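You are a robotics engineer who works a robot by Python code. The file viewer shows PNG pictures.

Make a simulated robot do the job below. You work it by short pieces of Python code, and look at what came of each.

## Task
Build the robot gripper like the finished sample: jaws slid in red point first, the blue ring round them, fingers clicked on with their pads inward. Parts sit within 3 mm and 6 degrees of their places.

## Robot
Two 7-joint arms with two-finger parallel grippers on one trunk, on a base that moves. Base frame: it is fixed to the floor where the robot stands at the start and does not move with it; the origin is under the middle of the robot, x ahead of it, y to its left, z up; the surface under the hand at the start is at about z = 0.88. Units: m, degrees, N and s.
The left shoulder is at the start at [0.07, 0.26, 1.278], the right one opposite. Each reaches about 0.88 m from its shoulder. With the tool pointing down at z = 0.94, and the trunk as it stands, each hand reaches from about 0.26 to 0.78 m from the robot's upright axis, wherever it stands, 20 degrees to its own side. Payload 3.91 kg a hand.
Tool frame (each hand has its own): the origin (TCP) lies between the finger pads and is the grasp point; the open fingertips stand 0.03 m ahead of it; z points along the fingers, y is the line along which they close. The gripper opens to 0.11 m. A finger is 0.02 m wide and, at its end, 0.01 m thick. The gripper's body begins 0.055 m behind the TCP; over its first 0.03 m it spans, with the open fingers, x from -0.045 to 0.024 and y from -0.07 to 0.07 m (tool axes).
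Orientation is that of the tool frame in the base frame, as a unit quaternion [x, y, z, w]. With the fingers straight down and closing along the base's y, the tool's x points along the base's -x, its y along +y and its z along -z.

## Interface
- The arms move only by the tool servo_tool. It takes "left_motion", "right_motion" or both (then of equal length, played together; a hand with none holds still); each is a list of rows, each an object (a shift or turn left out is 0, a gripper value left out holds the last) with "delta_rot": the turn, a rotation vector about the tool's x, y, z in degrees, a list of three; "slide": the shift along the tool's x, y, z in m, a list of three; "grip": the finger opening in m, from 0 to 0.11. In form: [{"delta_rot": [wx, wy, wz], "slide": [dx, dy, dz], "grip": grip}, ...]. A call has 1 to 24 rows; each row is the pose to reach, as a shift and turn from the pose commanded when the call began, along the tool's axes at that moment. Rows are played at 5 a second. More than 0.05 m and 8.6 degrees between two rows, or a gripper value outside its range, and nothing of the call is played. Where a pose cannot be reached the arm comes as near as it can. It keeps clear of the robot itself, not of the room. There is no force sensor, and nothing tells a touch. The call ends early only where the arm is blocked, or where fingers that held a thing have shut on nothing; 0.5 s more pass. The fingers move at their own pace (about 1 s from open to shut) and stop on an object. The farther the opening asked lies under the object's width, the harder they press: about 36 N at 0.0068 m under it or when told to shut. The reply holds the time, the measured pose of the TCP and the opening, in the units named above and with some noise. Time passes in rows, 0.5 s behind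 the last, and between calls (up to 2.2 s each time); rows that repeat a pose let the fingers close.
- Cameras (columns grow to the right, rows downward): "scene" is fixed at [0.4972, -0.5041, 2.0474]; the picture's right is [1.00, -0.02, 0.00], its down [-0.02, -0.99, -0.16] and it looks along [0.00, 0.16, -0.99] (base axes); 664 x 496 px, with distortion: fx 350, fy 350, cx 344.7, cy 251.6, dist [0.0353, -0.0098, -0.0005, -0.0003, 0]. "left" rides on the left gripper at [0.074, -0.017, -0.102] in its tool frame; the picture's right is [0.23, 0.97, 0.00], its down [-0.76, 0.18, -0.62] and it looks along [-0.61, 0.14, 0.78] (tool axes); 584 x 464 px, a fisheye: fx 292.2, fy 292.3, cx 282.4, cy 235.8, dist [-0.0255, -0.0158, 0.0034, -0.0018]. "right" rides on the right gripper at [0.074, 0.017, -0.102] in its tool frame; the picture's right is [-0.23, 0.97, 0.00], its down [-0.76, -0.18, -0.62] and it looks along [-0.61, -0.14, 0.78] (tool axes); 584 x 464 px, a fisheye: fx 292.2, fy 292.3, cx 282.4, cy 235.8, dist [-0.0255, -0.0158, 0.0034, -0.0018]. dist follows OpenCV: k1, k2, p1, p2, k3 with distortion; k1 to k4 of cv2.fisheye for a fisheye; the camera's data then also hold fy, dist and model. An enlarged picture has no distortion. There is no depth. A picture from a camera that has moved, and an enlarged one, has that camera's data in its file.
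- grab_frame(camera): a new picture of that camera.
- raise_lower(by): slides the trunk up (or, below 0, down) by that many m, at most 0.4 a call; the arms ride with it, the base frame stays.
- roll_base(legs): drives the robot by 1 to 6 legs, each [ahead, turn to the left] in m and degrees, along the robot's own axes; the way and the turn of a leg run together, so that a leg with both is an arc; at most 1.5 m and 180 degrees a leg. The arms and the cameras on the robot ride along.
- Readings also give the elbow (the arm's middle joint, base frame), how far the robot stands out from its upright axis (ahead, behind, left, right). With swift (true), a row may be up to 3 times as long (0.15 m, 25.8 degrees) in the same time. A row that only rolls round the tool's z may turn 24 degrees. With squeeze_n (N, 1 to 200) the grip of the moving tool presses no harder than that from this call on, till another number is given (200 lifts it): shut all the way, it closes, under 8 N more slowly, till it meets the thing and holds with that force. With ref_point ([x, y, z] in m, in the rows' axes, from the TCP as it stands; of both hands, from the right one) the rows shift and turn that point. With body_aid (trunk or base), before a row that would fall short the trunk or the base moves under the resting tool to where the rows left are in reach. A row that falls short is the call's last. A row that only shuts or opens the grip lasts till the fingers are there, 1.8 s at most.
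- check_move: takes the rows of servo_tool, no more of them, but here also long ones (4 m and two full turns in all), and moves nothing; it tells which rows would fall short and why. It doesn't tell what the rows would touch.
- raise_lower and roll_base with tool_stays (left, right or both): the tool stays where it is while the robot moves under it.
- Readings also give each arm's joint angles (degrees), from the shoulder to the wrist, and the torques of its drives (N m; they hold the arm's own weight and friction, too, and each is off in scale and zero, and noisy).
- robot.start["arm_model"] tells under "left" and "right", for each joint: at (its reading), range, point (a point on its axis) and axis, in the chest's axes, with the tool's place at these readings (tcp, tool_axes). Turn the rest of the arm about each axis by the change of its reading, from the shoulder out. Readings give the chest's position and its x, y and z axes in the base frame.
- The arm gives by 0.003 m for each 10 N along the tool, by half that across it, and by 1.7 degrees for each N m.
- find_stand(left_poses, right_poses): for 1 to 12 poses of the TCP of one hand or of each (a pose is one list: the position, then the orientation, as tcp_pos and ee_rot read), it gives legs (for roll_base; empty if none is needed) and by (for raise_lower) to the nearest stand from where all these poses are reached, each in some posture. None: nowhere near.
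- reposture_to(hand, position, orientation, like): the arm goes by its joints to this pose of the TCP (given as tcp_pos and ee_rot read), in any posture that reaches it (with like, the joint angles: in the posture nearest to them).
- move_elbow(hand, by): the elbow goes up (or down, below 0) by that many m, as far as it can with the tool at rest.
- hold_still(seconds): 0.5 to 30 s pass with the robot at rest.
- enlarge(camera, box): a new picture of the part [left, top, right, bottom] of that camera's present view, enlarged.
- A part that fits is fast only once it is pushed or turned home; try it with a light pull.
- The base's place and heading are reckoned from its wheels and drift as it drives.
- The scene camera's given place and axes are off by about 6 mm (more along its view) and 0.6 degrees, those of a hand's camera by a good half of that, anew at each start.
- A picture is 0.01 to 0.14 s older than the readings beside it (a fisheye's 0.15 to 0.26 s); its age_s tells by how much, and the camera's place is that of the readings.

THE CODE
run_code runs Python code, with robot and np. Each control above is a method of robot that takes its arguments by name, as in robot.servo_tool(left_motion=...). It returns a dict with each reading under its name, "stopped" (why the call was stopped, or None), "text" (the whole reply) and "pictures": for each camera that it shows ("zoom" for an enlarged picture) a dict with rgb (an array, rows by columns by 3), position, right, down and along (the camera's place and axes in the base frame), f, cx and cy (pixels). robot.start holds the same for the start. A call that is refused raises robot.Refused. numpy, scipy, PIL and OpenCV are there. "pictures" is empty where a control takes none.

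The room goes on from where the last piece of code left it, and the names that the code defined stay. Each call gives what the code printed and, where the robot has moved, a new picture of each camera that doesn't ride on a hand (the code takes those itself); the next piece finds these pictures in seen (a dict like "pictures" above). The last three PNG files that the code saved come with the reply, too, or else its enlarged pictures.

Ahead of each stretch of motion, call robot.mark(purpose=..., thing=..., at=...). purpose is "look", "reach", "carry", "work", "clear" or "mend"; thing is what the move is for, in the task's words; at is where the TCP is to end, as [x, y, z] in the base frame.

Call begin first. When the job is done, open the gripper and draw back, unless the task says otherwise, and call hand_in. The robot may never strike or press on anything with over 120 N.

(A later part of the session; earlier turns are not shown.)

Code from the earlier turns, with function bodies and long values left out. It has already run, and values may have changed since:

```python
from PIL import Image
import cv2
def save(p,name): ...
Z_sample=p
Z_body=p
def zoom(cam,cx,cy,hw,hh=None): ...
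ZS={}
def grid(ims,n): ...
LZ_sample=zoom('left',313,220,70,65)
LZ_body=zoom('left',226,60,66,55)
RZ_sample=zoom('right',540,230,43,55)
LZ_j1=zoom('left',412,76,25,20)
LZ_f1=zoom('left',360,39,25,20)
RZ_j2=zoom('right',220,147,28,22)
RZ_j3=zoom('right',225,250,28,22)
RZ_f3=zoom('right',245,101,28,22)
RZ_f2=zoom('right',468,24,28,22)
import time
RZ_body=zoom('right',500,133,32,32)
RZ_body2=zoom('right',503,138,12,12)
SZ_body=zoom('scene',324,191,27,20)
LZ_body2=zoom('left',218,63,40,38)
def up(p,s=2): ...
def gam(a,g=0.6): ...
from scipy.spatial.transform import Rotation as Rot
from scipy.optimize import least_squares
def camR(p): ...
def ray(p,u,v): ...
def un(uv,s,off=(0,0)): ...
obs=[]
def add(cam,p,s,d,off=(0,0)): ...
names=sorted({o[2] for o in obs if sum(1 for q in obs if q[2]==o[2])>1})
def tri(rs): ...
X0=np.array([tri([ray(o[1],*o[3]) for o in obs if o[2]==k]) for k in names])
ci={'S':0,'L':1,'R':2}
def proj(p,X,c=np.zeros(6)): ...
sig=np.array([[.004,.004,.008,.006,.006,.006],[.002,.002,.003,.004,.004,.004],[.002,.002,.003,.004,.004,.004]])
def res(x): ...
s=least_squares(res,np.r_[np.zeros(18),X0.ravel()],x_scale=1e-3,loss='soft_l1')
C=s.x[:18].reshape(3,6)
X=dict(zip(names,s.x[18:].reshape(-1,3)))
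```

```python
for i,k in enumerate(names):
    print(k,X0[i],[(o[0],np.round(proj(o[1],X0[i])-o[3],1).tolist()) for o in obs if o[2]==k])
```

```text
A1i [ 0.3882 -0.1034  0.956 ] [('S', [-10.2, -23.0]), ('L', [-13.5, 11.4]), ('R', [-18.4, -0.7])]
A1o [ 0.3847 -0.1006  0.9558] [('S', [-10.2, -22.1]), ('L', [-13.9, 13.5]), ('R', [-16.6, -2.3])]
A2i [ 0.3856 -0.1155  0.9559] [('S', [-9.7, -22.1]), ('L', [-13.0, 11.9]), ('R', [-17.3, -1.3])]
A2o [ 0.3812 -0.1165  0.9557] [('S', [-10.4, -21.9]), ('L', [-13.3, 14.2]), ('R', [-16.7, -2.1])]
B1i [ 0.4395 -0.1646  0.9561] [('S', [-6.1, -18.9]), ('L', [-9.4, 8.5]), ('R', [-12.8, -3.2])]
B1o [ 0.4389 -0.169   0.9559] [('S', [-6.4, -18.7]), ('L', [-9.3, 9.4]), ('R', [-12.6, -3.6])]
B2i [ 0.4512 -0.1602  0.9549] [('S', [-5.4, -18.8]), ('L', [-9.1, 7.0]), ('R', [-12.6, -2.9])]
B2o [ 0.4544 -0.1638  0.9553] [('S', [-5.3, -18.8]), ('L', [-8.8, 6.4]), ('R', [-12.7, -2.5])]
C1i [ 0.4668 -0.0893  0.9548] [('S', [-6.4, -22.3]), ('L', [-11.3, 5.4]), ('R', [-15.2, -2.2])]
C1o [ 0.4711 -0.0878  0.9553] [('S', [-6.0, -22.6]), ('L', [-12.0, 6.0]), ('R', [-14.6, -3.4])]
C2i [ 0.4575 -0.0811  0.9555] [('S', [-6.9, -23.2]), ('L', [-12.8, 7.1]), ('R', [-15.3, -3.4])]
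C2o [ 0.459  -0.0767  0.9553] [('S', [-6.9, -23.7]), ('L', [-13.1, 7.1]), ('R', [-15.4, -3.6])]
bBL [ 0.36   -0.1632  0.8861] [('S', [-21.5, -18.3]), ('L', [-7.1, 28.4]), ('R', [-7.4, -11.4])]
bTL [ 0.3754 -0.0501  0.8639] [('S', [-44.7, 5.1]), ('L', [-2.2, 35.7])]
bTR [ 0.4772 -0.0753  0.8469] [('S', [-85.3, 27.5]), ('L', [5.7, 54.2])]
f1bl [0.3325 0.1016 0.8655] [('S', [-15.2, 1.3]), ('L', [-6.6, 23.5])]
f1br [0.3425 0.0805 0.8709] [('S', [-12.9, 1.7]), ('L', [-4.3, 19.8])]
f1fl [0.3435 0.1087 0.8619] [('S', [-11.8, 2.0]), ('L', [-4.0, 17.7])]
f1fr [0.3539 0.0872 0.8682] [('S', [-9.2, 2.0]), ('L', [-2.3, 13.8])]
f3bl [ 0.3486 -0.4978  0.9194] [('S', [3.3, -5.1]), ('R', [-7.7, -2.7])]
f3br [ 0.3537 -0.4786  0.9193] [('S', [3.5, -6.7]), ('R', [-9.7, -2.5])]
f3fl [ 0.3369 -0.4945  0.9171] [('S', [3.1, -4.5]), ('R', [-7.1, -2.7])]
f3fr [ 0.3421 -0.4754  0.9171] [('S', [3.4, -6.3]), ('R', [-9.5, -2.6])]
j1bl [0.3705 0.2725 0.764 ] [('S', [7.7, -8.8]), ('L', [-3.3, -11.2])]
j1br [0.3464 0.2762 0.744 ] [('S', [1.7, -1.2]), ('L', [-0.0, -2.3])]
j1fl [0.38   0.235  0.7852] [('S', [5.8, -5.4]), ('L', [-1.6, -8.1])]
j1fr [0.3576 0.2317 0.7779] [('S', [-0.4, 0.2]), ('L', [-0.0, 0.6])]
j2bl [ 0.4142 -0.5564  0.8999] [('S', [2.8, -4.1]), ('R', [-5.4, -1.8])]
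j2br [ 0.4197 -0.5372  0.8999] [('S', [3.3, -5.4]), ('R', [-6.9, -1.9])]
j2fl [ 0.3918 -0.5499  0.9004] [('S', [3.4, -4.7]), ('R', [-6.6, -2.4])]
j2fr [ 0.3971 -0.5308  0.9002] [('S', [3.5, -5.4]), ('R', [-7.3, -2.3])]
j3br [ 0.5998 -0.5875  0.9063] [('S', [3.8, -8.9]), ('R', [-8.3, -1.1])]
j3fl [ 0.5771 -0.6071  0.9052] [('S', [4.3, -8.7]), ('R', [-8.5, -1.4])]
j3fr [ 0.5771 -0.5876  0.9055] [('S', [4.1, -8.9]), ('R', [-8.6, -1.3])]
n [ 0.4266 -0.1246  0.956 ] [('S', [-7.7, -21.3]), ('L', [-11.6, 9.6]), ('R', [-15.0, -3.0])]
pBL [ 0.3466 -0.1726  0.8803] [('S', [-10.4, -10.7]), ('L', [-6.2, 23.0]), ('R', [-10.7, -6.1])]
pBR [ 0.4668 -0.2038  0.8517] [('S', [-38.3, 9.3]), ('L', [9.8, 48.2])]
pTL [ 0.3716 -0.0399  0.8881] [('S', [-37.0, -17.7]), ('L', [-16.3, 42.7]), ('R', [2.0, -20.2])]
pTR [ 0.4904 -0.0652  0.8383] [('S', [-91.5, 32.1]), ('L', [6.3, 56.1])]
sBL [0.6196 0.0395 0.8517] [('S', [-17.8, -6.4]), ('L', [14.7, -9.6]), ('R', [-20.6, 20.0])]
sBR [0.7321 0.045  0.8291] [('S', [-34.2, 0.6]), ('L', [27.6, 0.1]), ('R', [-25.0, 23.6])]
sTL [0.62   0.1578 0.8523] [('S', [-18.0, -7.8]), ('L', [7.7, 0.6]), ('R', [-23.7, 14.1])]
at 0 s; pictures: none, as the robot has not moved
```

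```python
obs2=[]
for cam,p,k,uv in obs:
    if p is LZ_body or p is LZ_sample or p is RZ_sample:
        uv=(uv[0],(uv[1]+.5)*1.5/(1392/1168)-.5)
    obs2.append((cam,p,k,uv))
obs=obs2
X0=np.array([tri([ray(o[1],*o[3]) for o in obs if o[2]==k]) for k in names])
s=least_squares(res,np.r_[np.zeros(18),X0.ravel()],x_scale=1e-3)
C=s.x[:18].reshape(3,6);X=dict(zip(names,s.x[18:].reshape(-1,3)))
print(C, np.sqrt(np.mean(s.fun[18:]**2)),np.abs(s.fun).max())
for k in names: print(k,X[k],[(o[0],np.round(proj(o[1],X[k],C[ci[o[0]]])-o[3],1).tolist()) for o in obs if o[2]==k])
```

```text
[[ 0.0047 -0.0045 -0.0075  0.0039 -0.0072 -0.0026]
 [-0.002   0.      0.0012 -0.0007 -0.0031 -0.0006]
 [ 0.0004 -0.0018 -0.0025 -0.0041  0.0043  0.0028]] 0.6004343420322512 1.732966313583546
A1i [ 0.3866 -0.1016  0.9645] [('S', [-0.3, -1.4]), ('L', [0.2, -1.1]), ('R', [-0.8, 1.4])]
A1o [ 0.3831 -0.0989  0.9641] [('S', [-0.1, 0.3]), ('L', [-0.1, 0.4]), ('R', [0.1, -0.4])]
A2i [ 0.384  -0.1135  0.9643] [('S', [0.3, -0.8]), ('L', [0.2, -0.9]), ('R', [-0.4, 0.8])]
A2o [ 0.3797 -0.1146  0.964 ] [('S', [-0.4, -0.3]), ('L', [-0.3, 0.4]), ('R', [-0.1, -0.2])]
B1i [ 0.4374 -0.1621  0.9646] [('S', [0.6, 0.6]), ('L', [0.0, -0.1]), ('R', [0.5, -0.3])]
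B1o [ 0.4367 -0.1666  0.9643] [('S', [0.1, 0.7]), ('L', [-0.1, 0.6]), ('R', [0.6, -0.8])]
B2i [ 0.4489 -0.1578  0.9635] [('S', [0.7, 0.7]), ('L', [0.3, -0.5]), ('R', [0.6, 0.1])]
B2o [ 0.4521 -0.1613  0.964 ] [('S', [0.7, 0.5]), ('L', [0.4, -0.8]), ('R', [0.5, 0.5])]
C1i [ 0.4642 -0.0877  0.9641] [('S', [-0.5, -0.1]), ('L', [0.4, -0.3]), ('R', [-0.3, 0.9])]
C1o [ 0.4684 -0.0863  0.9645] [('S', [-0.3, -0.2]), ('L', [-0.2, 0.5]), ('R', [-0.2, -0.3])]
C2i [ 0.455  -0.0797  0.9647] [('S', [-0.5, -0.4]), ('L', [-0.4, 0.6]), ('R', [-0.3, -0.5])]
C2o [ 0.4565 -0.0754  0.9645] [('S', [-0.5, -0.7]), ('L', [-0.7, 0.8]), ('R', [-0.4, -0.7])]
bBL [ 0.3617 -0.1608  0.8942] [('S', [0.9, 0.9]), ('L', [0.1, -0.2]), ('R', [0.7, -0.6])]
bTL [ 0.3856 -0.0492  0.8953] [('S', [0.6, -0.1]), ('L', [-0.0, -0.7])]
bTR [ 0.4974 -0.0735  0.8953] [('S', [0.1, -0.0]), ('L', [-0.0, -0.1])]
f1bl [0.3385 0.0799 0.9337] [('S', [-1.2, 0.2]), ('L', [-0.1, 0.7])]
f1br [0.3471 0.0629 0.9328] [('S', [-0.2, 0.0]), ('L', [-0.0, 0.1])]
f1fl [0.3489 0.0849 0.934 ] [('S', [-0.4, 0.1]), ('L', [-0.0, 0.2])]
f1fr [0.3577 0.068  0.9331] [('S', [1.1, -0.3]), ('L', [-0.0, -0.7])]
f3bl [ 0.3457 -0.4917  0.9328] [('S', [0.1, -0.1]), ('R', [-0.1, -0.0])]
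f3br [ 0.3507 -0.4728  0.9327] [('S', [0.0, -0.1]), ('R', [-0.1, -0.0])]
f3fl [ 0.3342 -0.4884  0.9317] [('S', [-0.0, 0.0]), ('R', [0.0, 0.0])]
f3fr [ 0.3393 -0.4697  0.9317] [('S', [0.1, -0.1]), ('R', [-0.1, -0.0])]
j1bl [0.3771 0.1943 0.9139] [('S', [0.7, -0.7]), ('L', [-0.4, -0.8])]
j1br [0.359  0.1876 0.9155] [('S', [-0.3, 0.2]), ('L', [0.1, 0.2])]
j1fl [0.3838 0.1748 0.91  ] [('S', [0.2, -0.2]), ('L', [-0.1, -0.2])]
j1fr [0.3655 0.1677 0.9125] [('S', [-1.1, 0.7]), ('L', [0.3, 1.0])]
j2bl [ 0.4109 -0.5498  0.9094] [('S', [-0.5, 0.7]), ('R', [0.7, 0.2])]
j2br [ 0.4162 -0.5308  0.9096] [('S', [-0.2, 0.4]), ('R', [0.4, 0.1])]
j2fl [ 0.3887 -0.5432  0.9108] [('S', [0.5, -0.7]), ('R', [-0.7, -0.2])]
j2fr [ 0.3938 -0.5244  0.9109] [('S', [0.2, -0.3]), ('R', [-0.3, -0.1])]
j3br [ 0.5964 -0.5812  0.9119] [('S', [-0.2, 0.4]), ('R', [0.5, 0.1])]
j3fl [ 0.5738 -0.6007  0.9109] [('S', [0.2, -0.3]), ('R', [-0.4, -0.1])]
j3fr [ 0.5738 -0.5813  0.9113] [('S', [0.1, -0.1]), ('R', [-0.1, -0.0])]
n [ 0.4245 -0.1226  0.9647] [('S', [-0.1, -0.2]), ('L', [-0.3, 0.3]), ('R', [-0.1, -0.4])]
pBL [ 0.3471 -0.1703  0.8893] [('S', [-0.8, -0.6]), ('L', [-0.1, 0.1]), ('R', [-0.3, 0.2])]
pBR [ 0.4825 -0.1992  0.891 ] [('S', [-1.3, 0.5]), ('L', [0.2, 1.1])]
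pTL [ 0.3766 -0.0346  0.8907] [('S', [0.5, -0.1]), ('L', [-0.2, -0.3]), ('R', [0.0, -0.3])]
pTR [ 0.5121 -0.0638  0.8912] [('S', [0.2, -0.1]), ('L', [-0.1, -0.4])]
sBL [0.6211 0.0284 0.8946] [('S', [0.1, 0.6]), ('L', [0.4, -0.1]), ('R', [0.2, 0.4])]
sBR [0.7352 0.0278 0.8947] [('S', [0.1, 0.7]), ('L', [0.3, 0.0]), ('R', [0.4, 0.2])]
sTL [0.6215 0.1425 0.8948] [('S', [0.4, 1.1]), ('L', [0.8, -0.3]), ('R', [0.4, 0.6])]
at 0 s; pictures: none, as the robot has not moved
```

```python
src = r'''
import numpy as np, cv2
from PIL import Image
from scipy.spatial import ConvexHull
from scipy.spatial.transform import Rotation as Rot
from scipy.optimize import least_squares
from scipy.ndimage import map_coordinates, gaussian_filter
# all model lengths in mm, angles in degrees
def prism(poly,z0,z1,vert=True,top=True,bot=True,axis='z',skip=()):
    poly=np.asarray(poly,float);n=len(poly)
    V=np.vstack([np.c_[poly,np.full(n,z0)],np.c_[poly,np.full(n,z1)]])
    if axis=='y': V=V[:,[0,2,1]]
    E=[]
    for i in range(n):
        if i not in skip:
            if bot:E.append((i,(i+1)%n))
            if top:E.append((n+i,n+(i+1)%n))
        if vert is True or (vert and i in vert):E.append((i,n+i))
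    return V,E
def rect(x0,x1,h): return [(x0,-h),(x1,-h),(x1,h),(x0,h)]
def circ(r,n=72):
    a=np.arange(n)*2*np.pi/n; return np.c_[r*np.cos(a),r*np.sin(a)]
def m_jaw(P):
    b=-P['jb_l']/2;f=P['jb_l']/2;w=P['jb_w']/2;fw=P['jf_w']/2;ff=P['jf_f'];c=P['jf_c'];cy=P['jf_cy'];nw=P['jn_w']/2
    return [prism([(b,-fw),(ff-c,-fw),(ff,-fw+cy),(ff,fw-cy),(ff-c,fw),(b,fw)],0,P['jf_h']),
            prism([(b,-nw),(ff-c,-nw),(ff,-nw+cy),(ff,nw-cy),(ff-c,nw),(b,nw)],P['jf_h'],P['jb_z0'],top=False),
            prism(rect(b,f,w),P['jb_z0'],P['jb_z1']),
            prism([(f,-w),(P['jr_f'],-P['jr_w']/2),(P['jr_f'],P['jr_w']/2),(f,w)],P['jr_z0'],P['jb_z1'],vert=(1,2),skip=(3,)),
            prism(rect(P['jt_x']-P['jt_l']/2,P['jt_x']+P['jt_l']/2,P['jt_w']/2),P['jb_z1'],P['jt_z'])]
def m_fin(P):
    b=-P['f_l']/2;f=-b;w=P['f_w']/2
    return [prism([(b,0),(f,0),(f,P['f_h']),(f-P['f_tl'],P['f_h']),(b,P['f_h2'])],-w,w,axis='y'),
            prism(rect(f,f+P['fp_t'],P['fp_w']/2),P['fp_z0'],P['fp_z1'])]
def rz(a):
    a=np.radians(a);c,s=np.cos(a),np.sin(a);return np.array([[c,-s,0],[s,c,0],[0,0,1]])
def m_body(P):
    # origin: centre, at the top of the lips; x: outward along slot A
    out=[];R=P['b_R']
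    for k in range(3):
        for (h,m,xi,z0,z1,top) in ((P['b_sw']/2,P['b_mw']/2,P['b_xi'],-P['b_lip'],0,True),(P['b_uw']/2,P['b_umw']/2,P['b_uxi'],-P['b_d'],-P['b_lip'],False)):
            a0=np.arcsin(m/R);a=np.linspace(a0,2*np.pi/3-a0,17)
            q=rz(120)[:2,:2]@np.array([xi,-h])
            poly=np.vstack([[h/np.tan(np.pi/3),h],[xi,h],np.c_[R*np.cos(a),R*np.sin(a)],q])
            V,E=prism(poly,z0,z1,vert=(2,18),top=top)
            out.append((V@rz(120*k).T,E))
    out.append(prism(circ(P['b_hub'],36),-P['b_d'],0.3,vert=False,bot=False,top=False))
    out.append(prism(circ(P['b_Rs']),-P['b_d']-P['b_st'],-P['b_d']-P['b_sc'],vert=False))
    out.append(prism(circ(P['b_Rs']-P['b_sc']),-P['b_d']-P['b_sc'],-P['b_d'],vert=False,bot=False))
    out.append(prism(circ(52,24),-73,-P['b_d']-P['b_st'],vert=False,top=False,bot=False))
    return out
def m_ring(P):
    out=[];n=48
    for k in range(n):
        a=np.array([k,k+1])*2*np.pi/n;c,s=np.cos(a),np.sin(a);ri,ro=P['r_i'],P['r_o']
        out.append(prism([(ri*c[0],ri*s[0]),(ro*c[0],ro*s[0]),(ro*c[1],ro*s[1]),(ri*c[1],ri*s[1])],0,P['r_h'],vert=False,skip=(0,2)))
    return out
MOD={'jaw':m_jaw,'fin':m_fin,'body':m_body,'ring':m_ring}
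P={};KIND={}
PS=['x','y','z','a','rx','ry']
def setobj(n,kind,x,y,z,a,rx=0,ry=0):
    KIND[n]=kind
    for k,v in zip(PS,(x,y,z,a,rx,ry)):P[n+'.'+k]=float(v)
def getobj(n): return np.array([P[n+'.'+k] for k in PS])
def objT(P,n):
    return Rot.from_rotvec(np.radians([P[n+'.rx'],P[n+'.ry'],0])).as_matrix()@rz(P[n+'.a']),np.array([P[n+'.x'],P[n+'.y'],P[n+'.z']])
def keys(n,ks='x y z a'): return [n+'.'+k for k in ks.split()]
def ckeys(n): return [n+'.c%d'%i for i in range(6)]
def cvec(P,n): return np.array([P.get(k,0.) for k in ckeys(n)])
def camR0(p):
    if '_R' not in p:
        M=np.array([p['right'],p['down'],p['along']],float).T
        U,_,Vt=np.linalg.svd(M);p['_R']=U@Vt;p['_o']=np.array(p['position'])*1000.
    return p['_R'],p['_o']
def camT(P,p):
    R,o=camR0(p);c=cvec(P,p['cam'])
    o=o+R@c[:3];R=R@Rot.from_rotvec(np.radians(c[3:])).as_matrix()
    if p.get('shot'):
        c=cvec(P,p['shot']);dR=Rot.from_rotvec(np.radians(c[3:])).as_matrix();t=p['tcp']
        o=t+dR@(o-t)+c[:3];R=dR@R
    return R,o
def prj(P,p,X,T=None):
    R,o=T or camT(P,p);Y=(np.asarray(X,float)-o)@R
    return np.stack([p['cx']+p['f']*Y[...,0]/Y[...,2],p['cy']+p['f']*Y[...,1]/Y[...,2]],-1)
def pray(p,u,v):
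    R,o=camT(P,p);d=R@np.array([(u-p['cx'])/p['f'],(v-p['cy'])/p['f'],1]);return o,d/np.linalg.norm(d)
def onz(p,u,v,z):
    o,d=pray(p,u,v);return o+d*(z-o[2])/d[2]
def wparts(P,n):
    R,t=objT(P,n);return [(V@R.T+t,E) for V,E in MOD[KIND[n]](P)]
def wverts(P,n):
    R,t=objT(P,n);return np.vstack([V for V,E in MOD[KIND[n]](P)])@R.T+t
def hidden(X,o,hulls):
    hid=np.zeros(len(X),bool);D=o-X
    for eq,shr in hulls:
        a=X@eq[:,:3].T+eq[:,3]+shr;b=D@eq[:,:3].T
        with np.errstate(divide='ignore',invalid='ignore'):
            t=-a/b
        lo=np.where(b<0,t,0).max(1).clip(0);hi=np.where(b>0,t,1).min(1)
        hid|=(lo<hi)
    return hid
def samples(P,p,n,step=5.):
    T=camT(P,p);hulls=[]
    for m in set(list(p['objs'])+list(p.get('occ',[]))+[n]):
        hulls+=[(np.unique(ConvexHull(V).equations.round(6),axis=0),0.03) for V,E in wparts(P,m)]
    hulls+=[(ConvexHull(V).equations,0) for V in p.get('xocc',[])]
    I=[];J=[];Tt=[];off=0;parts=wparts(P,n)
    for V,E in parts:
        U=prj(P,p,V,T)
        for i,j in E:
            L=np.linalg.norm(U[i]-U[j]);k=min(int(L/step+0.5),200)
            for t in (np.arange(k)+.5)/max(k,1):I.append(off+i);J.append(off+j);Tt.append(t)
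        off+=len(V)
    V=np.vstack([v for v,e in parts]);I=np.array(I,int);J=np.array(J,int);Tt=np.array(Tt)[:,None]
    X=V[I]*(1-Tt)+V[J]*Tt;U=prj(P,p,X,T);d=prj(P,p,V[J],T)-prj(P,p,V[I],T);d/=np.linalg.norm(d,axis=1)[:,None]
    H,W=p['rgb'].shape[:2]
    ok=(U[:,0]>3)&(U[:,0]<W-4)&(U[:,1]>3)&(U[:,1]<H-4)&~hidden(X,T[1],hulls)
    return I[ok],J[ok],Tt[ok],U[ok],np.c_[-d[ok,1],d[ok,0]]
def findedge(p,U,N,rng,thr=2.0):
    if '_g' not in p: p['_g']=gaussian_filter(255*(p['rgb']/255.)**0.7,(0.7,0.7,0))
    g=p['_g'];s=np.arange(-rng-1,rng+1.01,0.5);Tn=np.c_[N[:,1],-N[:,0]];prof=0
    for a in (-2,-1,0,1,2):
        Q=U[:,None]+N[:,None]*s[None,:,None]+a*Tn[:,None]
        prof=prof+np.stack([map_coordinates(g[...,c],[Q[...,1],Q[...,0]],order=1,mode='nearest') for c in range(3)],-1)/5
    G=np.linalg.norm(prof[:,2:]-prof[:,:-2],axis=2);s=s[1:-1]
    pk=np.zeros_like(G,bool);pk[:,1:-1]=(G[:,1:-1]>=G[:,:-2])&(G[:,1:-1]>G[:,2:])&(G[:,1:-1]>thr)
    sc=np.where(pk,np.sqrt(G)*np.exp(-0.5*(s/(0.6*rng))**2),0);k=sc.argmax(1).clip(1,len(s)-2);i=np.arange(len(U))
    a,b,c=G[i,k-1],G[i,k],G[i,k+1];o=s[k]+0.5*(0.5*(a-c)/(a-2*b+c-1e-9)).clip(-1,1)
    return sc.max(1)>0,U+N*o[:,None],np.clip(b/12,0.25,1)
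def fit(pics,free,prior=None,rngs=(8,5,3,2.5),step=5.,verbose=True,extra=None,thr=2.0):
    prior=prior or {}
    for k in free:P.setdefault(k,0.)
    for rng in rngs:
        D=[]
        for p in pics:
            for n in p['objs']:
                I,J,T,U,N=samples(P,p,n,step)
                if len(I)==0:continue
                ok,Q,w=findedge(p,U,N,rng,thr);D.append((p,n,I[ok],J[ok],T[ok],Q[ok],N[ok],w[ok]))
        def raw(x):
            Q_=dict(P);Q_.update(zip(free,x));Vs={};Ts={};r=[]
            for p,n,I,J,T,Q,N,w in D:
                if n not in Vs:Vs[n]=wverts(Q_,n)
                if id(p) not in Ts:Ts[id(p)]=camT(Q_,p)
                V=Vs[n];r.append(((prj(Q_,p,V[I]*(1-T)+V[J]*T,Ts[id(p)])-Q)*N).sum(1))
            return np.concatenate(r),Q_
        W=np.concatenate([d[-1] for d in D]);c=max(rng/4,0.6)
        def res(x):
            r,Q_=raw(x);r=np.sign(r)*c*np.sqrt(np.log1p((r/c)**2))*W/1.5
            pr=[(Q_[k]-m)/s for k,(m,s) in prior.items() if k in free]
            return np.concatenate([r,pr,(x-x0)*0.02]+([extra(Q_)] if extra else []))
        x0=np.array([P[k] for k in free])
        s=least_squares(lambda d:res(x0+d),np.zeros(len(free)),diff_step=None,max_nfev=15,method='lm' if False else 'trf',x_scale=1.0)
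        P.update(zip(free,x0+s.x))
    r,_=raw(x0+s.x);sd=np.sqrt(np.diag(np.linalg.inv(s.jac.T@s.jac)))
    if verbose:
        print('n',len(r),'median|r| %.2f'%np.median(np.abs(r)),' '.join('%s=%.2f(%.2f)'%(k,P[k],e) for k,e in zip(free,sd)))
    return dict(zip(free,sd))
def overlay(p,s=1.0,g=0.7,objs=None,step=4.):
    a=cv2.resize((255*(p['rgb']/255.)**g).astype(np.uint8),None,fx=s,fy=s,interpolation=cv2.INTER_CUBIC)
    for n in (objs or p['objs']):
        U=samples(P,p,n,step)[3]
        for u in U: cv2.circle(a,tuple(int(round(v)) for v in ((u+.5)*s-.5)*16),12,(0,0,255) if KIND[n] in('jaw','fin') else (255,255,0),-1,cv2.LINE_AA,4)
    return a
def mosaic(ims,n,name):
    H=max(i.shape[0] for i in ims);W=max(i.shape[1] for i in ims);m=-(-len(ims)//n);o=np.zeros((H*m,W*n,3),np.uint8)
    for k,i in enumerate(ims):o[(k//n)*H:(k//n)*H+i.shape[0],(k%n)*W:(k%n)*W+i.shape[1]]=i
    Image.fromarray(o).save(name)
'''
open('vis.py','w').write(src); exec(src)
for cam,c in zip('SLR',C):
    P.update(zip(ckeys(cam),np.r_[c[:3]*1000,np.degrees(c[3:])]))
P.update(jb_l=23.2,jb_w=20,jf_w=22,jf_f=21,jf_c=3,jf_cy=2.5,jn_w=11,jf_h=5,jb_z0=12,jb_z1=29,jr_f=21,jr_w=3,jr_z0=12,jt_x=0,jt_l=13.5,jt_w=8,jt_z=39,
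 f_l=23,f_w=20,f_h=51,f_tl=12,f_h2=32,fp_t=6,fp_w=18,fp_z0=28,fp_z1=50,
 b_R=50,b_sw=12.2,b_mw=16,b_xi=45.3,b_lip=5,b_uw=23.2,b_umw=27,b_uxi=44,b_d=11,b_hub=15,b_Rs=59,b_st=8,b_sc=0.8,r_i=51,r_o=58,r_h=14)
ZT=882
setobj('j1','jaw',371.3,181.5,ZT,-71.5);setobj('j2','jaw',402.4,-537,ZT,163.7);setobj('j3','jaw',585.2,-591,ZT,180)
setobj('f1','fin',343,71.5,ZT,26);setobj('f3','fin',347.8,-482.2,ZT,164.5)
setobj('body','body',429.5,-117,964.3,167.8)
def tag(p,cam,objs,**k): p.update(cam=cam,objs=objs,**k); return p
for k in ZS: tag(ZS[k],'S',[k])
tag(LZ_j1,'L',['j1']);tag(RZ_j2,'R',['j2']);tag(RZ_j3,'R',['j3']);tag(LZ_f1,'L',['f1']);tag(RZ_f3,'R',['f3'])
tag(SZ_body,'S',['body']);tag(LZ_body2,'L',['body']);tag(RZ_body,'R',['body']);tag(RZ_body2,'R',['body'])
a=onz(ZS['f2'],997-664,672-498,933);b=onz(ZS['f2'],1036-664,750-498,933);d=(a-b)/np.linalg.norm(a-b);fw=np.array([d[1],-d[0],0]);c=(a+b)/2-11.5*fw
setobj('f2','fin',c[0],c[1],ZT,np.degrees(np.arctan2(fw[1],fw[0])));print(getobj('f2'))
RZ_f2=tag(zoom('right',468,22,13,10),'R',['f2'])
SZ_ring=tag(zoom('scene',302,256,27,20),'S',['ring']);RZ_ring=tag(zoom('right',364,83,44,42),'R',['ring']);LZ_ring=tag(zoom('left',121,22,24,21),'L',['ring'])
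c=onz(SZ_ring,332,249,895);setobj('ring','ring',c[0],c[1],ZT,0);print(c)
mosaic([overlay(p) for p in (ZS['j1'],ZS['j2'],ZS['j3'],LZ_j1,RZ_j2,RZ_j3)],3,'a.png')
mosaic([overlay(p) for p in (ZS['f2'],RZ_f2,RZ_body,SZ_ring,RZ_ring,LZ_ring)],3,'b.png')
```

```text
[ 257.7932 -156.9805  882.       26.546     0.        0.    ]
[ 353.2115 -326.063   895.    ]
at 0 s; pictures: a.png, b.png
```

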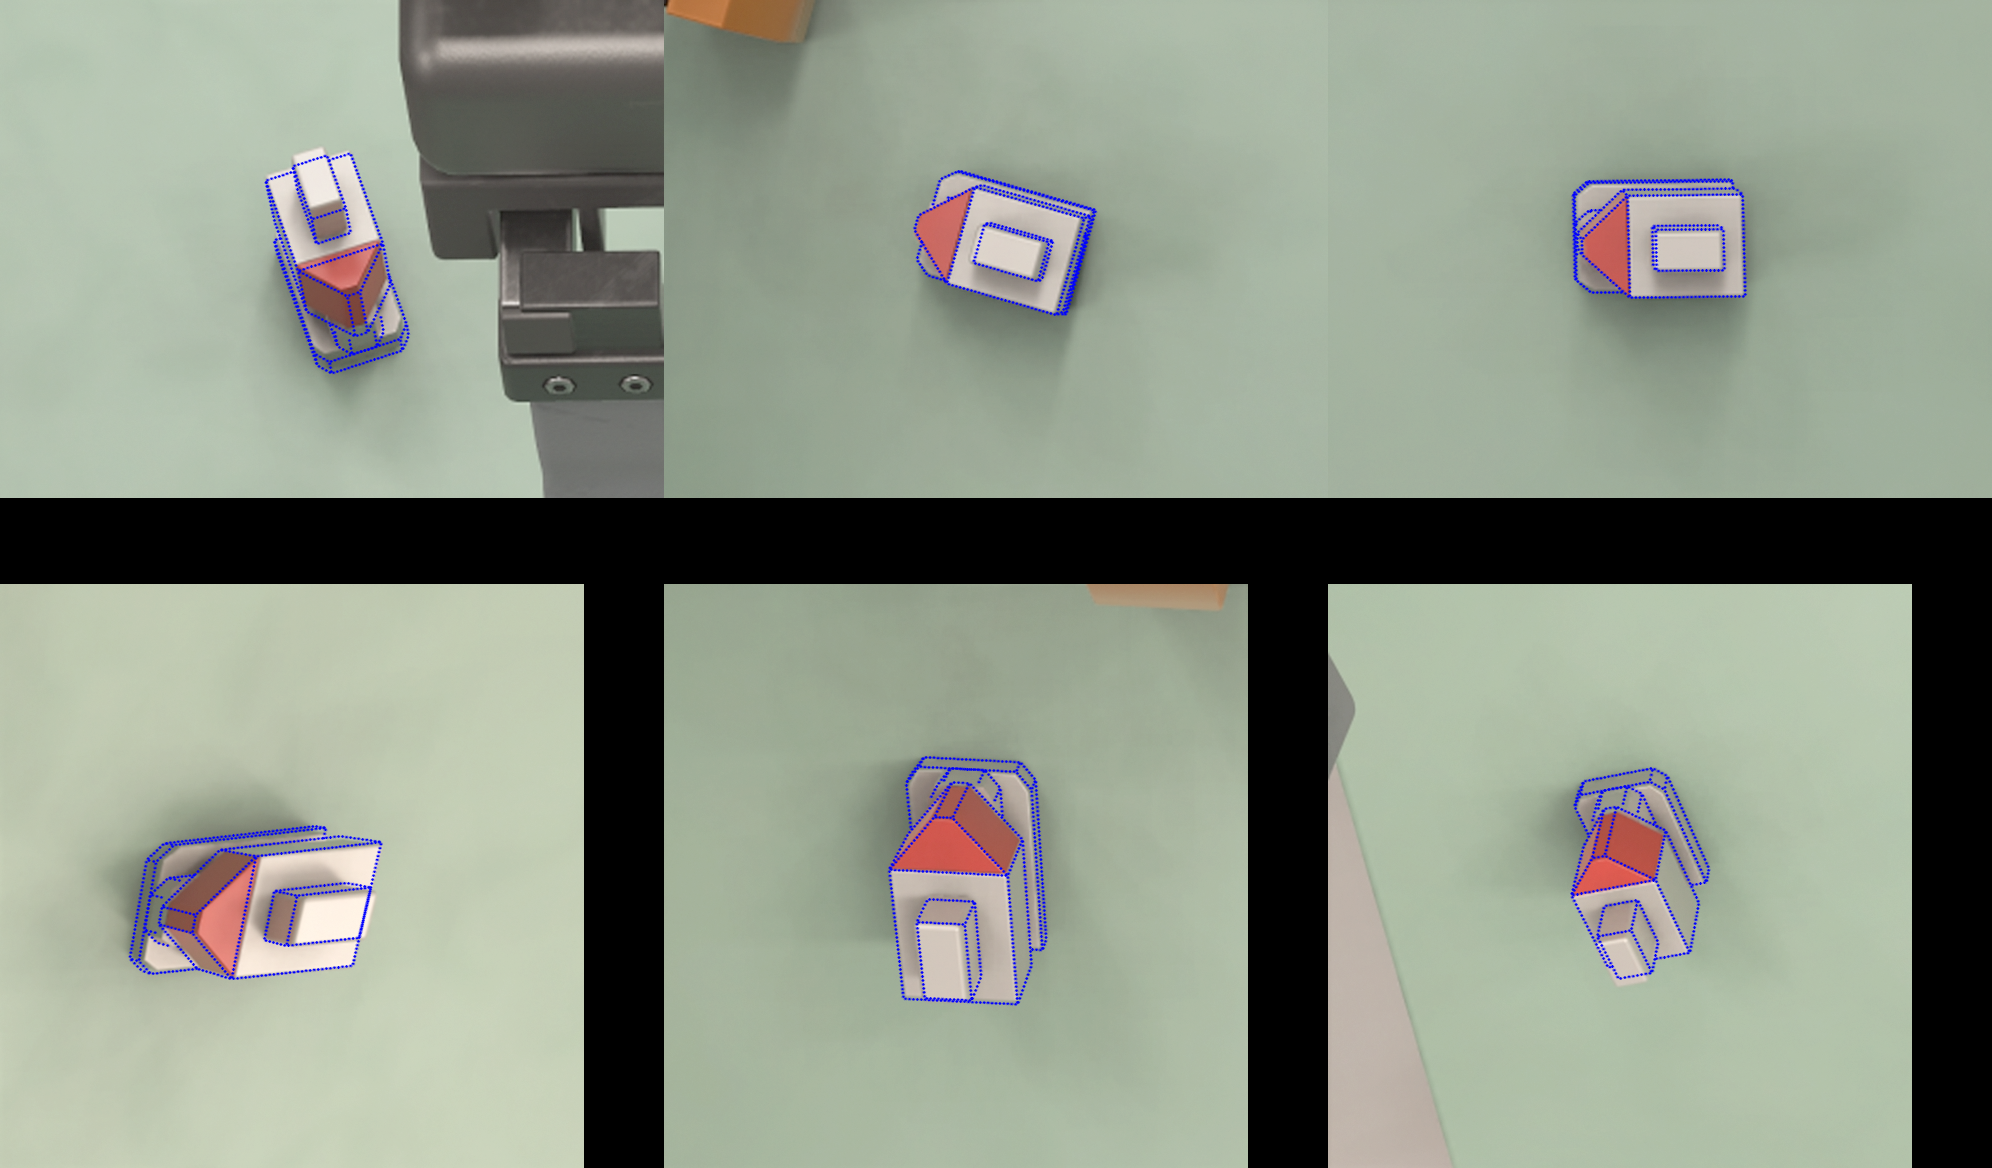

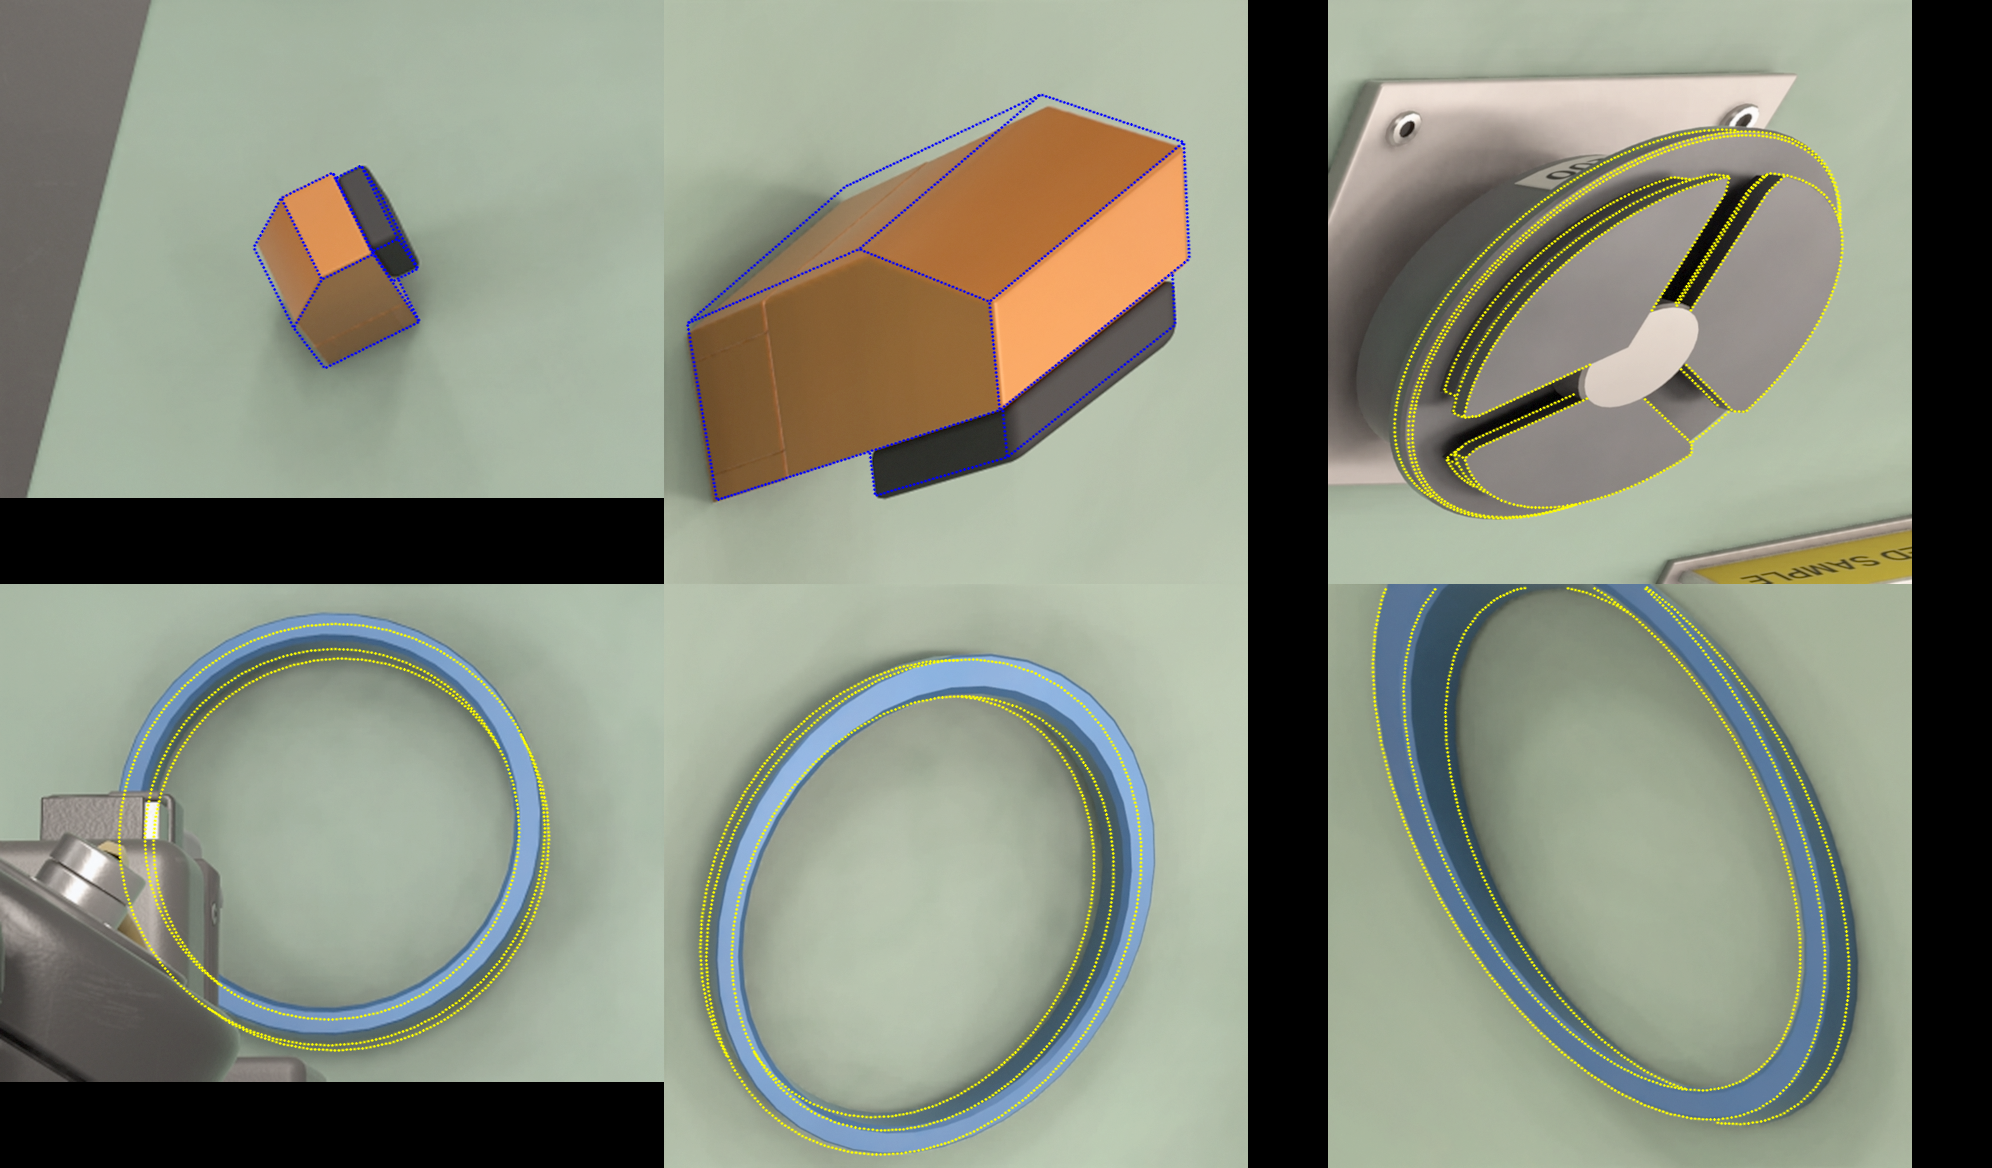

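```python
t0=time.time()
P.update(jf_w=20,jf_f=20.5,jt_z=40.5,jt_w=7.5,jb_z0=13,jr_z0=13,jb_w=19.5,f_w=19.3)
JD='jb_l jb_w jf_w jf_f jf_c jf_cy jn_w jf_h jb_z0 jb_z1 jr_f jr_w jr_z0 jt_x jt_l jt_w jt_z'.split()
FD='f_l f_w f_h f_tl f_h2 fp_t fp_w fp_z0 fp_z1'.split()
BD='b_R b_sw b_mw b_xi b_lip b_uw b_umw b_d b_Rs b_st b_sc'.split()
jp=[ZS['j1'],ZS['j2'],ZS['j3'],LZ_j1,RZ_j2,RZ_j3];fp=[ZS['f1'],ZS['f2'],ZS['f3'],LZ_f1,RZ_f2,RZ_f3];bp=[SZ_body,LZ_body2,RZ_body,RZ_body2];rp=[SZ_ring,RZ_ring,LZ_ring]
def pri(ks,s): return {k:(P[k],s) for k in ks}
fit(jp,keys('j1')+keys('j2')+keys('j3')+JD,pri(JD+['j1.z'],1.5),rngs=(6,4,3))
fit(fp,keys('f1')+keys('f2')+keys('f3')+FD,pri(FD+['f1.z'],1.5),rngs=(8,5,3))
fit(bp,keys('body')+BD,pri(BD,1.5),rngs=(6,4,3),step=7)
P['ring.y']+=3
fit(rp,keys('ring','x y z')+['r_i','r_o','r_h'],rngs=(10,6,3),step=10)
print(time.time()-t0)
def crop(a,c,h): return a[c[1]-h:c[1]+h,c[0]-h:c[0]+h]
mosaic([crop(overlay(ZS['j1'],2.5),(830,640),330),crop(overlay(LZ_j1,2.5),(650,790),330),crop(overlay(RZ_j2,2.5),(750,740),330),overlay(RZ_f2),overlay(RZ_body2),overlay(RZ_ring)],3,'a.png')
```

```text
n 2309 median|r| 0.56 j1.x=371.37(0.03) j1.y=180.30(0.16) j1.z=885.51(0.38) j1.a=-72.42(0.12) j2.x=402.06(0.03) j2.y=-536.86(0.03) j2.z=881.50(0.25) j2.a=164.45(0.12) j3.x=584.96(0.04) j3.y=-590.95(0.03) j3.z=881.93(0.24) j3.a=180.34(0.15) jb_l=22.71(0.05) jb_w=19.64(0.04) jf_w=20.84(0.06) jf_f=20.26(0.06) jf_c=2.93(0.15) jf_cy=1.81(0.08) jn_w=11.88(0.14) jf_h=5.59(0.24) jb_z0=13.41(0.34) jb_z1=29.48(0.24) jr_f=20.39(0.06) jr_w=3.95(0.11) jr_z0=13.36(0.26) jt_x=0.55(0.06) jt_l=13.18(0.09) jt_w=7.13(0.06) jt_z=42.19(0.26)
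n 1763 median|r| 0.54 f1.x=343.76(0.04) f1.y=71.27(0.08) f1.z=882.86(0.23) f1.a=27.04(0.15) f2.x=258.45(0.01) f2.y=-156.68(0.07) f2.z=881.10(0.12) f2.a=25.96(0.09) f3.x=347.17(0.03) f3.y=-481.98(0.04) f3.z=881.24(0.17) f3.a=164.09(0.16) f_l=21.81(0.02) f_w=19.57(0.04) f_h=52.15(0.07) f_tl=12.10(0.03) f_h2=33.81(0.15) fp_t=6.78(0.03) fp_w=17.08(0.07) fp_z0=28.59(0.12) fp_z1=51.88(0.09)
n 3214 median|r| 0.60 body.x=429.67(0.02) body.y=-117.12(0.02) body.z=964.37(0.03) body.a=167.83(0.03) b_R=49.95(0.02) b_sw=12.13(0.04) b_mw=16.00(0.16) b_xi=45.23(0.22) b_lip=5.79(0.04) b_uw=25.35(0.18) b_umw=26.33(0.56) b_d=12.13(0.07) b_Rs=59.44(0.02) b_st=9.40(0.21) b_sc=0.06(0.04)
n 1111 median|r| 0.68 ring.x=352.80(0.03) ring.y=-323.29(0.03) ring.z=881.56(0.11) r_i=50.53(0.03) r_o=57.88(0.03) r_h=16.61(0.14)
6.57944917678833
at 0 s; pictures: a.png
```

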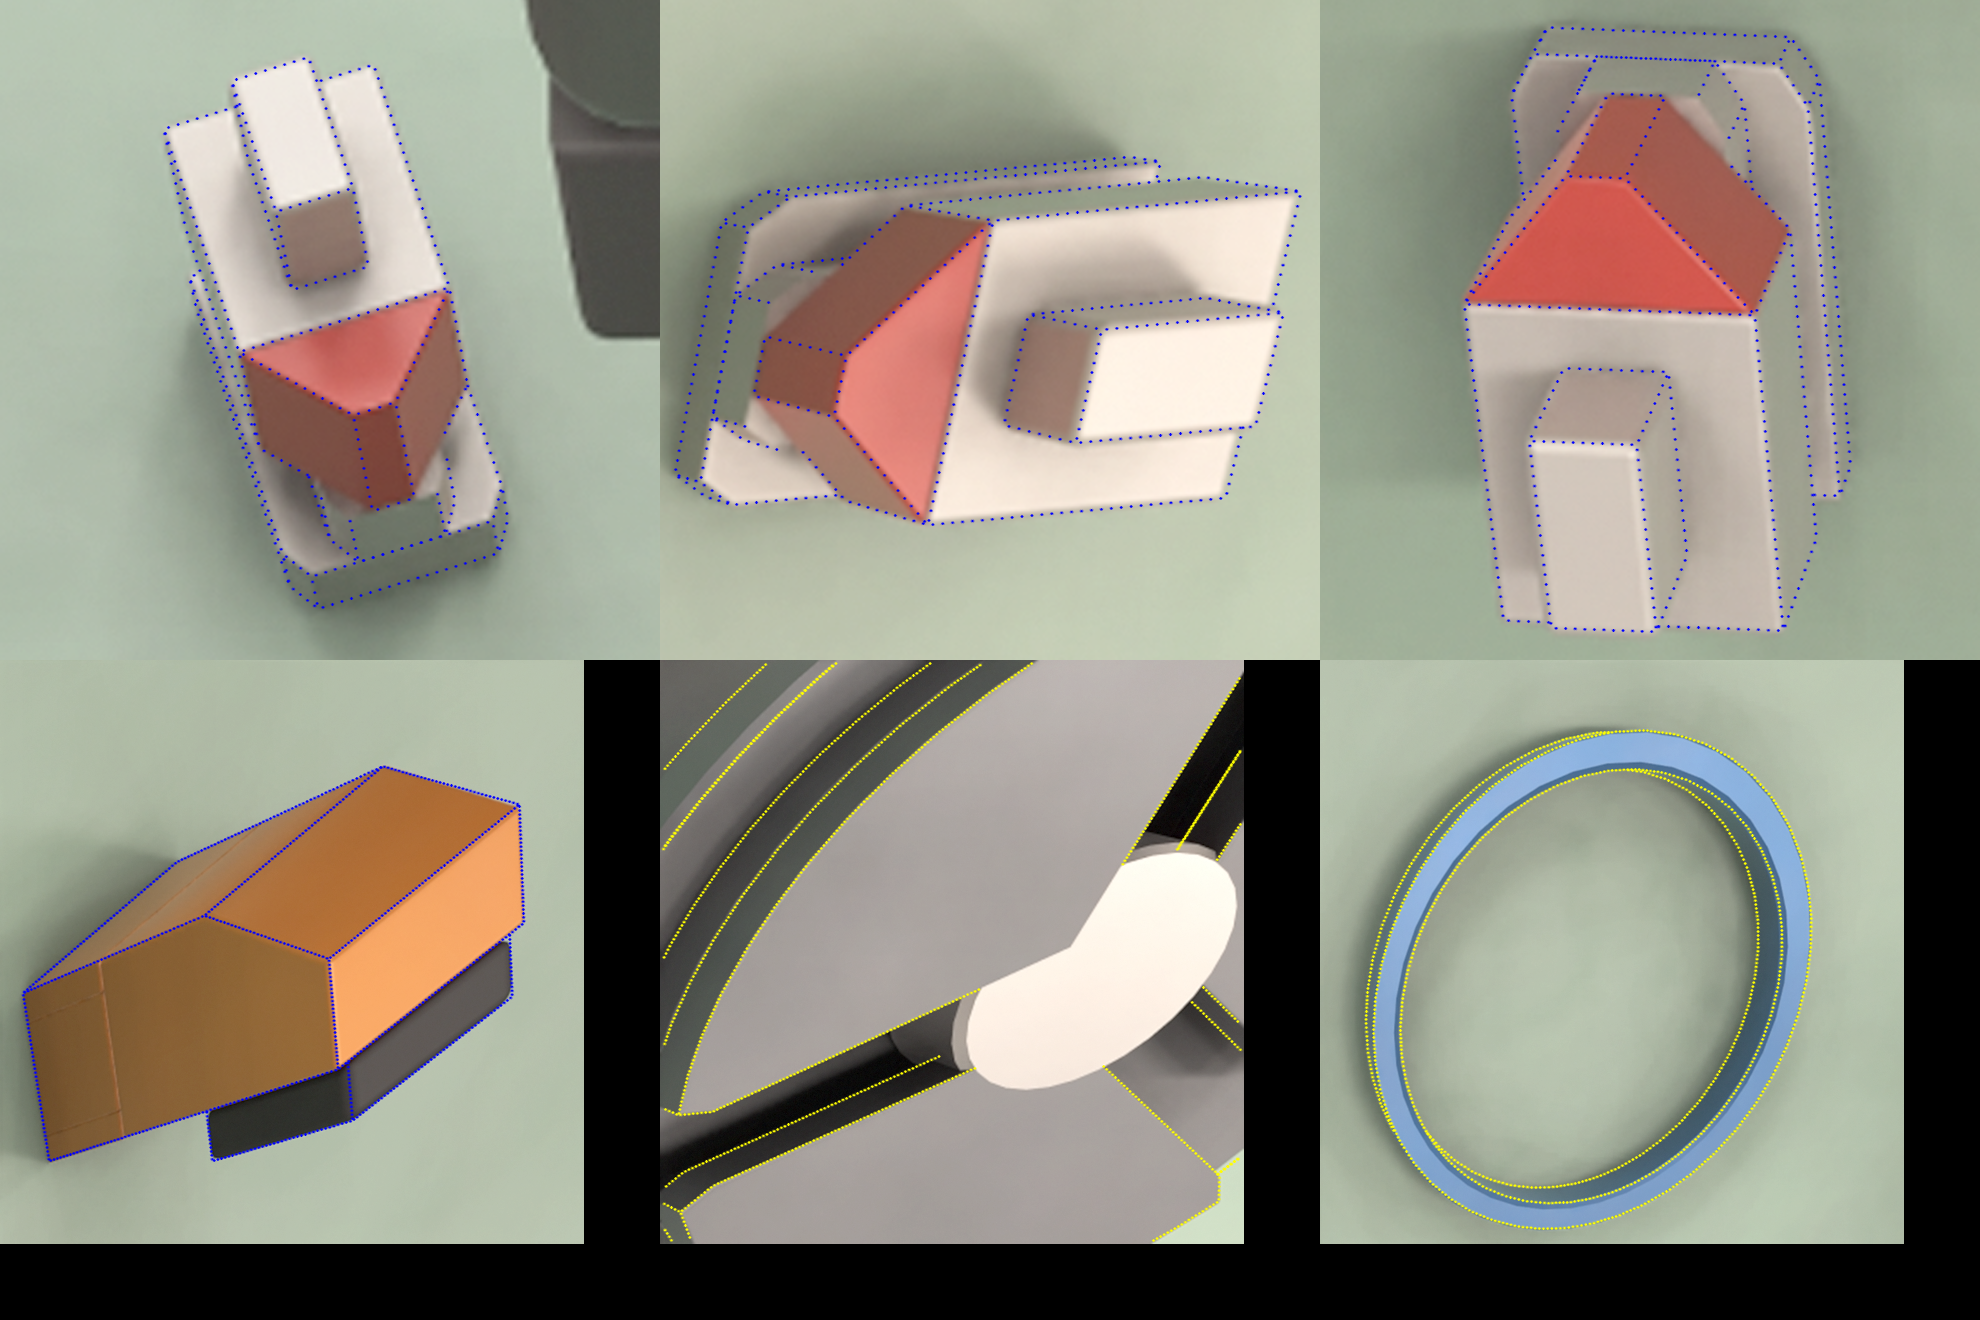

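```python
def m_ring(P):
    out=[];n=48;ri,ro,h,c=P['r_i'],P['r_o'],P['r_h'],P['r_c']
    prof=[(ri+c,0),(ro,0),(ro,h),(ri+c,h),(ri,h-P['r_ch']),(ri,P['r_ch'])]
    for k in range(n):
        V=np.array([(r*np.cos(a),r*np.sin(a),z) for a in np.array([k,k+1])*2*np.pi/n for r,z in prof])
        out.append((V,[(i,i+6) for i in range(6)]))
    return out
MOD['ring']=m_ring;P.update(r_c=1.4,r_ch=2,b_sc=0.3)
RD=['r_i','r_o','r_h','r_c','r_ch']
fit(rp,keys('ring','x y z')+RD,rngs=(4,3,2.5),step=10)
SZ_s=zoom('scene',397,128,28,25);LZ_s=zoom('left',312,237,40,42);RZ_s=zoom('right',549,245,25,33)
sc=(X['sTL']+X['sBR'])/2*1000;print(sc)
setobj('sb','body',sc[0],sc[1],964.4,180);setobj('sr','ring',sc[0],sc[1],952.3,0)
so=['sr']
for k in range(3):
    a=180+120*k;d=rz(a)[:,0]
    setobj('sj%d'%k,'jaw',sc[0]+36*d[0],sc[1]+36*d[1],952.3,a+180);setobj('sf%d'%k,'fin',sc[0]+35.5*d[0],sc[1]+35.5*d[1],952.3+29.5,a+180);so+=['sj%d'%k,'sf%d'%k]
sp=[tag(SZ_s,'S',so,occ=['sb']),tag(LZ_s,'L',so,occ=['sb']),tag(RZ_s,'R',so,occ=['sb'])]
fr=keys('sr','x y z')+sum([keys(n) for n in so[1:]],[])
fit(sp,fr,pri(fr,2),rngs=(8,5,3),step=7,verbose=False)
for n in so:
    g=getobj(n);d=g[:3]-getobj('sr')[:3];print(n,g[:4],'r',np.hypot(*d[:2]),'ang',np.degrees(np.arctan2(d[1],d[0])),'dz',d[2])
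mosaic([overlay(p,1.1) for p in sp],3,'a.png')
```

```text
n 1484 median|r| 0.45 ring.x=352.75(0.02) ring.y=-323.52(0.02) ring.z=881.07(0.14) r_i=50.51(0.03) r_o=57.92(0.03) r_h=17.75(0.18) r_c=1.46(0.04) r_ch=1.37(0.10)
[678.3898  85.1204 894.7271]
sr [678.2206  85.2076 952.6222   0.    ] r 0.0 ang 0.0 dz 0.0
sj0 [641.6993  85.2778 953.069  359.7082] r 36.5214144408273 ang 179.88983233870056 dz 0.4467479163271264
sf0 [641.6557  85.2608 982.1176 359.9148] r 36.56501743747321 ang 179.91658557890298 dz 29.495321040852787
sj1 [696.6893  53.1091 952.9    480.1183] r 37.03247305099963 ang -60.084885034986804 dz 0.27780836276429
sf1 [696.3695  53.4071 982.3033 480.135 ] r 36.61490492436717 ang -60.28608814444865 dz 29.68109859997071
sj2 [696.8685 117.039  953.157  599.7692] r 36.891442225225525 ang 59.6368806650417 dz 0.5348088301685721
sf2 [696.6944 116.798  982.1719 599.8834] r 36.595506830611185 ang 59.681335705296156 dz 29.54965788949505
at 0 s; pictures: none, as the robot has not moved
```

```python
src2=r'''
from scipy.spatial.transform import Slerp
R_DOWN=np.diag([-1.,1,-1])
def Rpsi(a): return rz(a)@R_DOWN
CMD={'left':[np.array([457.1,-14.0,1262.4]),Rpsi(0)],'right':[np.array([351.1,-437.9,1172.7]),Rpsi(0)]}
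PSI={'left':0.,'right':0.}
def mkrows(hand,poses):
    p0,R0=CMD[hand];rows=[]
    for p,R,g in poses:
        r={'slide':(R0.T@(np.asarray(p,float)-p0)/1000).tolist(),'delta_rot':np.degrees(Rot.from_matrix(R0.T@R).as_rotvec()).tolist()}
        if g is not None:r['grip']=g/1000
        rows.append(r)
    return rows
'''
exec(src2)
def chk(hand,wps):
    r=robot.check_move(**{hand+'_motion':mkrows(hand,[(w[:3],Rpsi(w[3]),None) for w in wps])});print(r['text']);return r
r=chk('left',[(371,180,1020,107.6),(371,180,927,107.6),(371,180,1020,107.6),(356,-101,1010,168),(394,-109,998,168)])
print(r.keys())
r=chk('right',[(402,-537,1020,-15.5),(402,-537,927,-15.5),(402,-537,1020,-15.5),(452,-188,1010,-72),(441,-152,998,-72)])
r=chk('right',[(585,-591,1020,0),(585,-591,927,0),(585,-591,1020,0),(480,-62,1030,48),(454,-90,998,48)])
A=zoom('right',415,205,55,55);B=zoom('right',155,250,55,55);Cc=zoom('scene',325,110,36,30);D_=zoom('left',412,250,55,55)
mosaic([gam(p['rgb']) for p in (B,A,Cc,D_)],2,'a.png')
mosaic([overlay(p,1.0) for p in sp],3,'b.png')
```

```text
every row is in reach
dict_keys(['stopped', 'text', 'every row is in reach', 'pictures'])
right hand would fall short: row 4, 5 (row 4: joint 7 at its end (1 is at the shoulder); short by 0.26 m and 41.0 degrees; another posture of the arm reaches the last pose; with body_aid the robot looks for a place from which the rows are in reach)
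right hand would fall short: row 2, 3, 4, 5 (row 2: joint 1, 2 at its end (1 is at the shoulder); short by 0.069 m and 0.0 degrees; the last pose is in reach with the trunk moved by 0.1 m; with body_aid the robot looks for a place from which the rows are in reach)
at 0 s; pictures: scene, a.png, b.png
```

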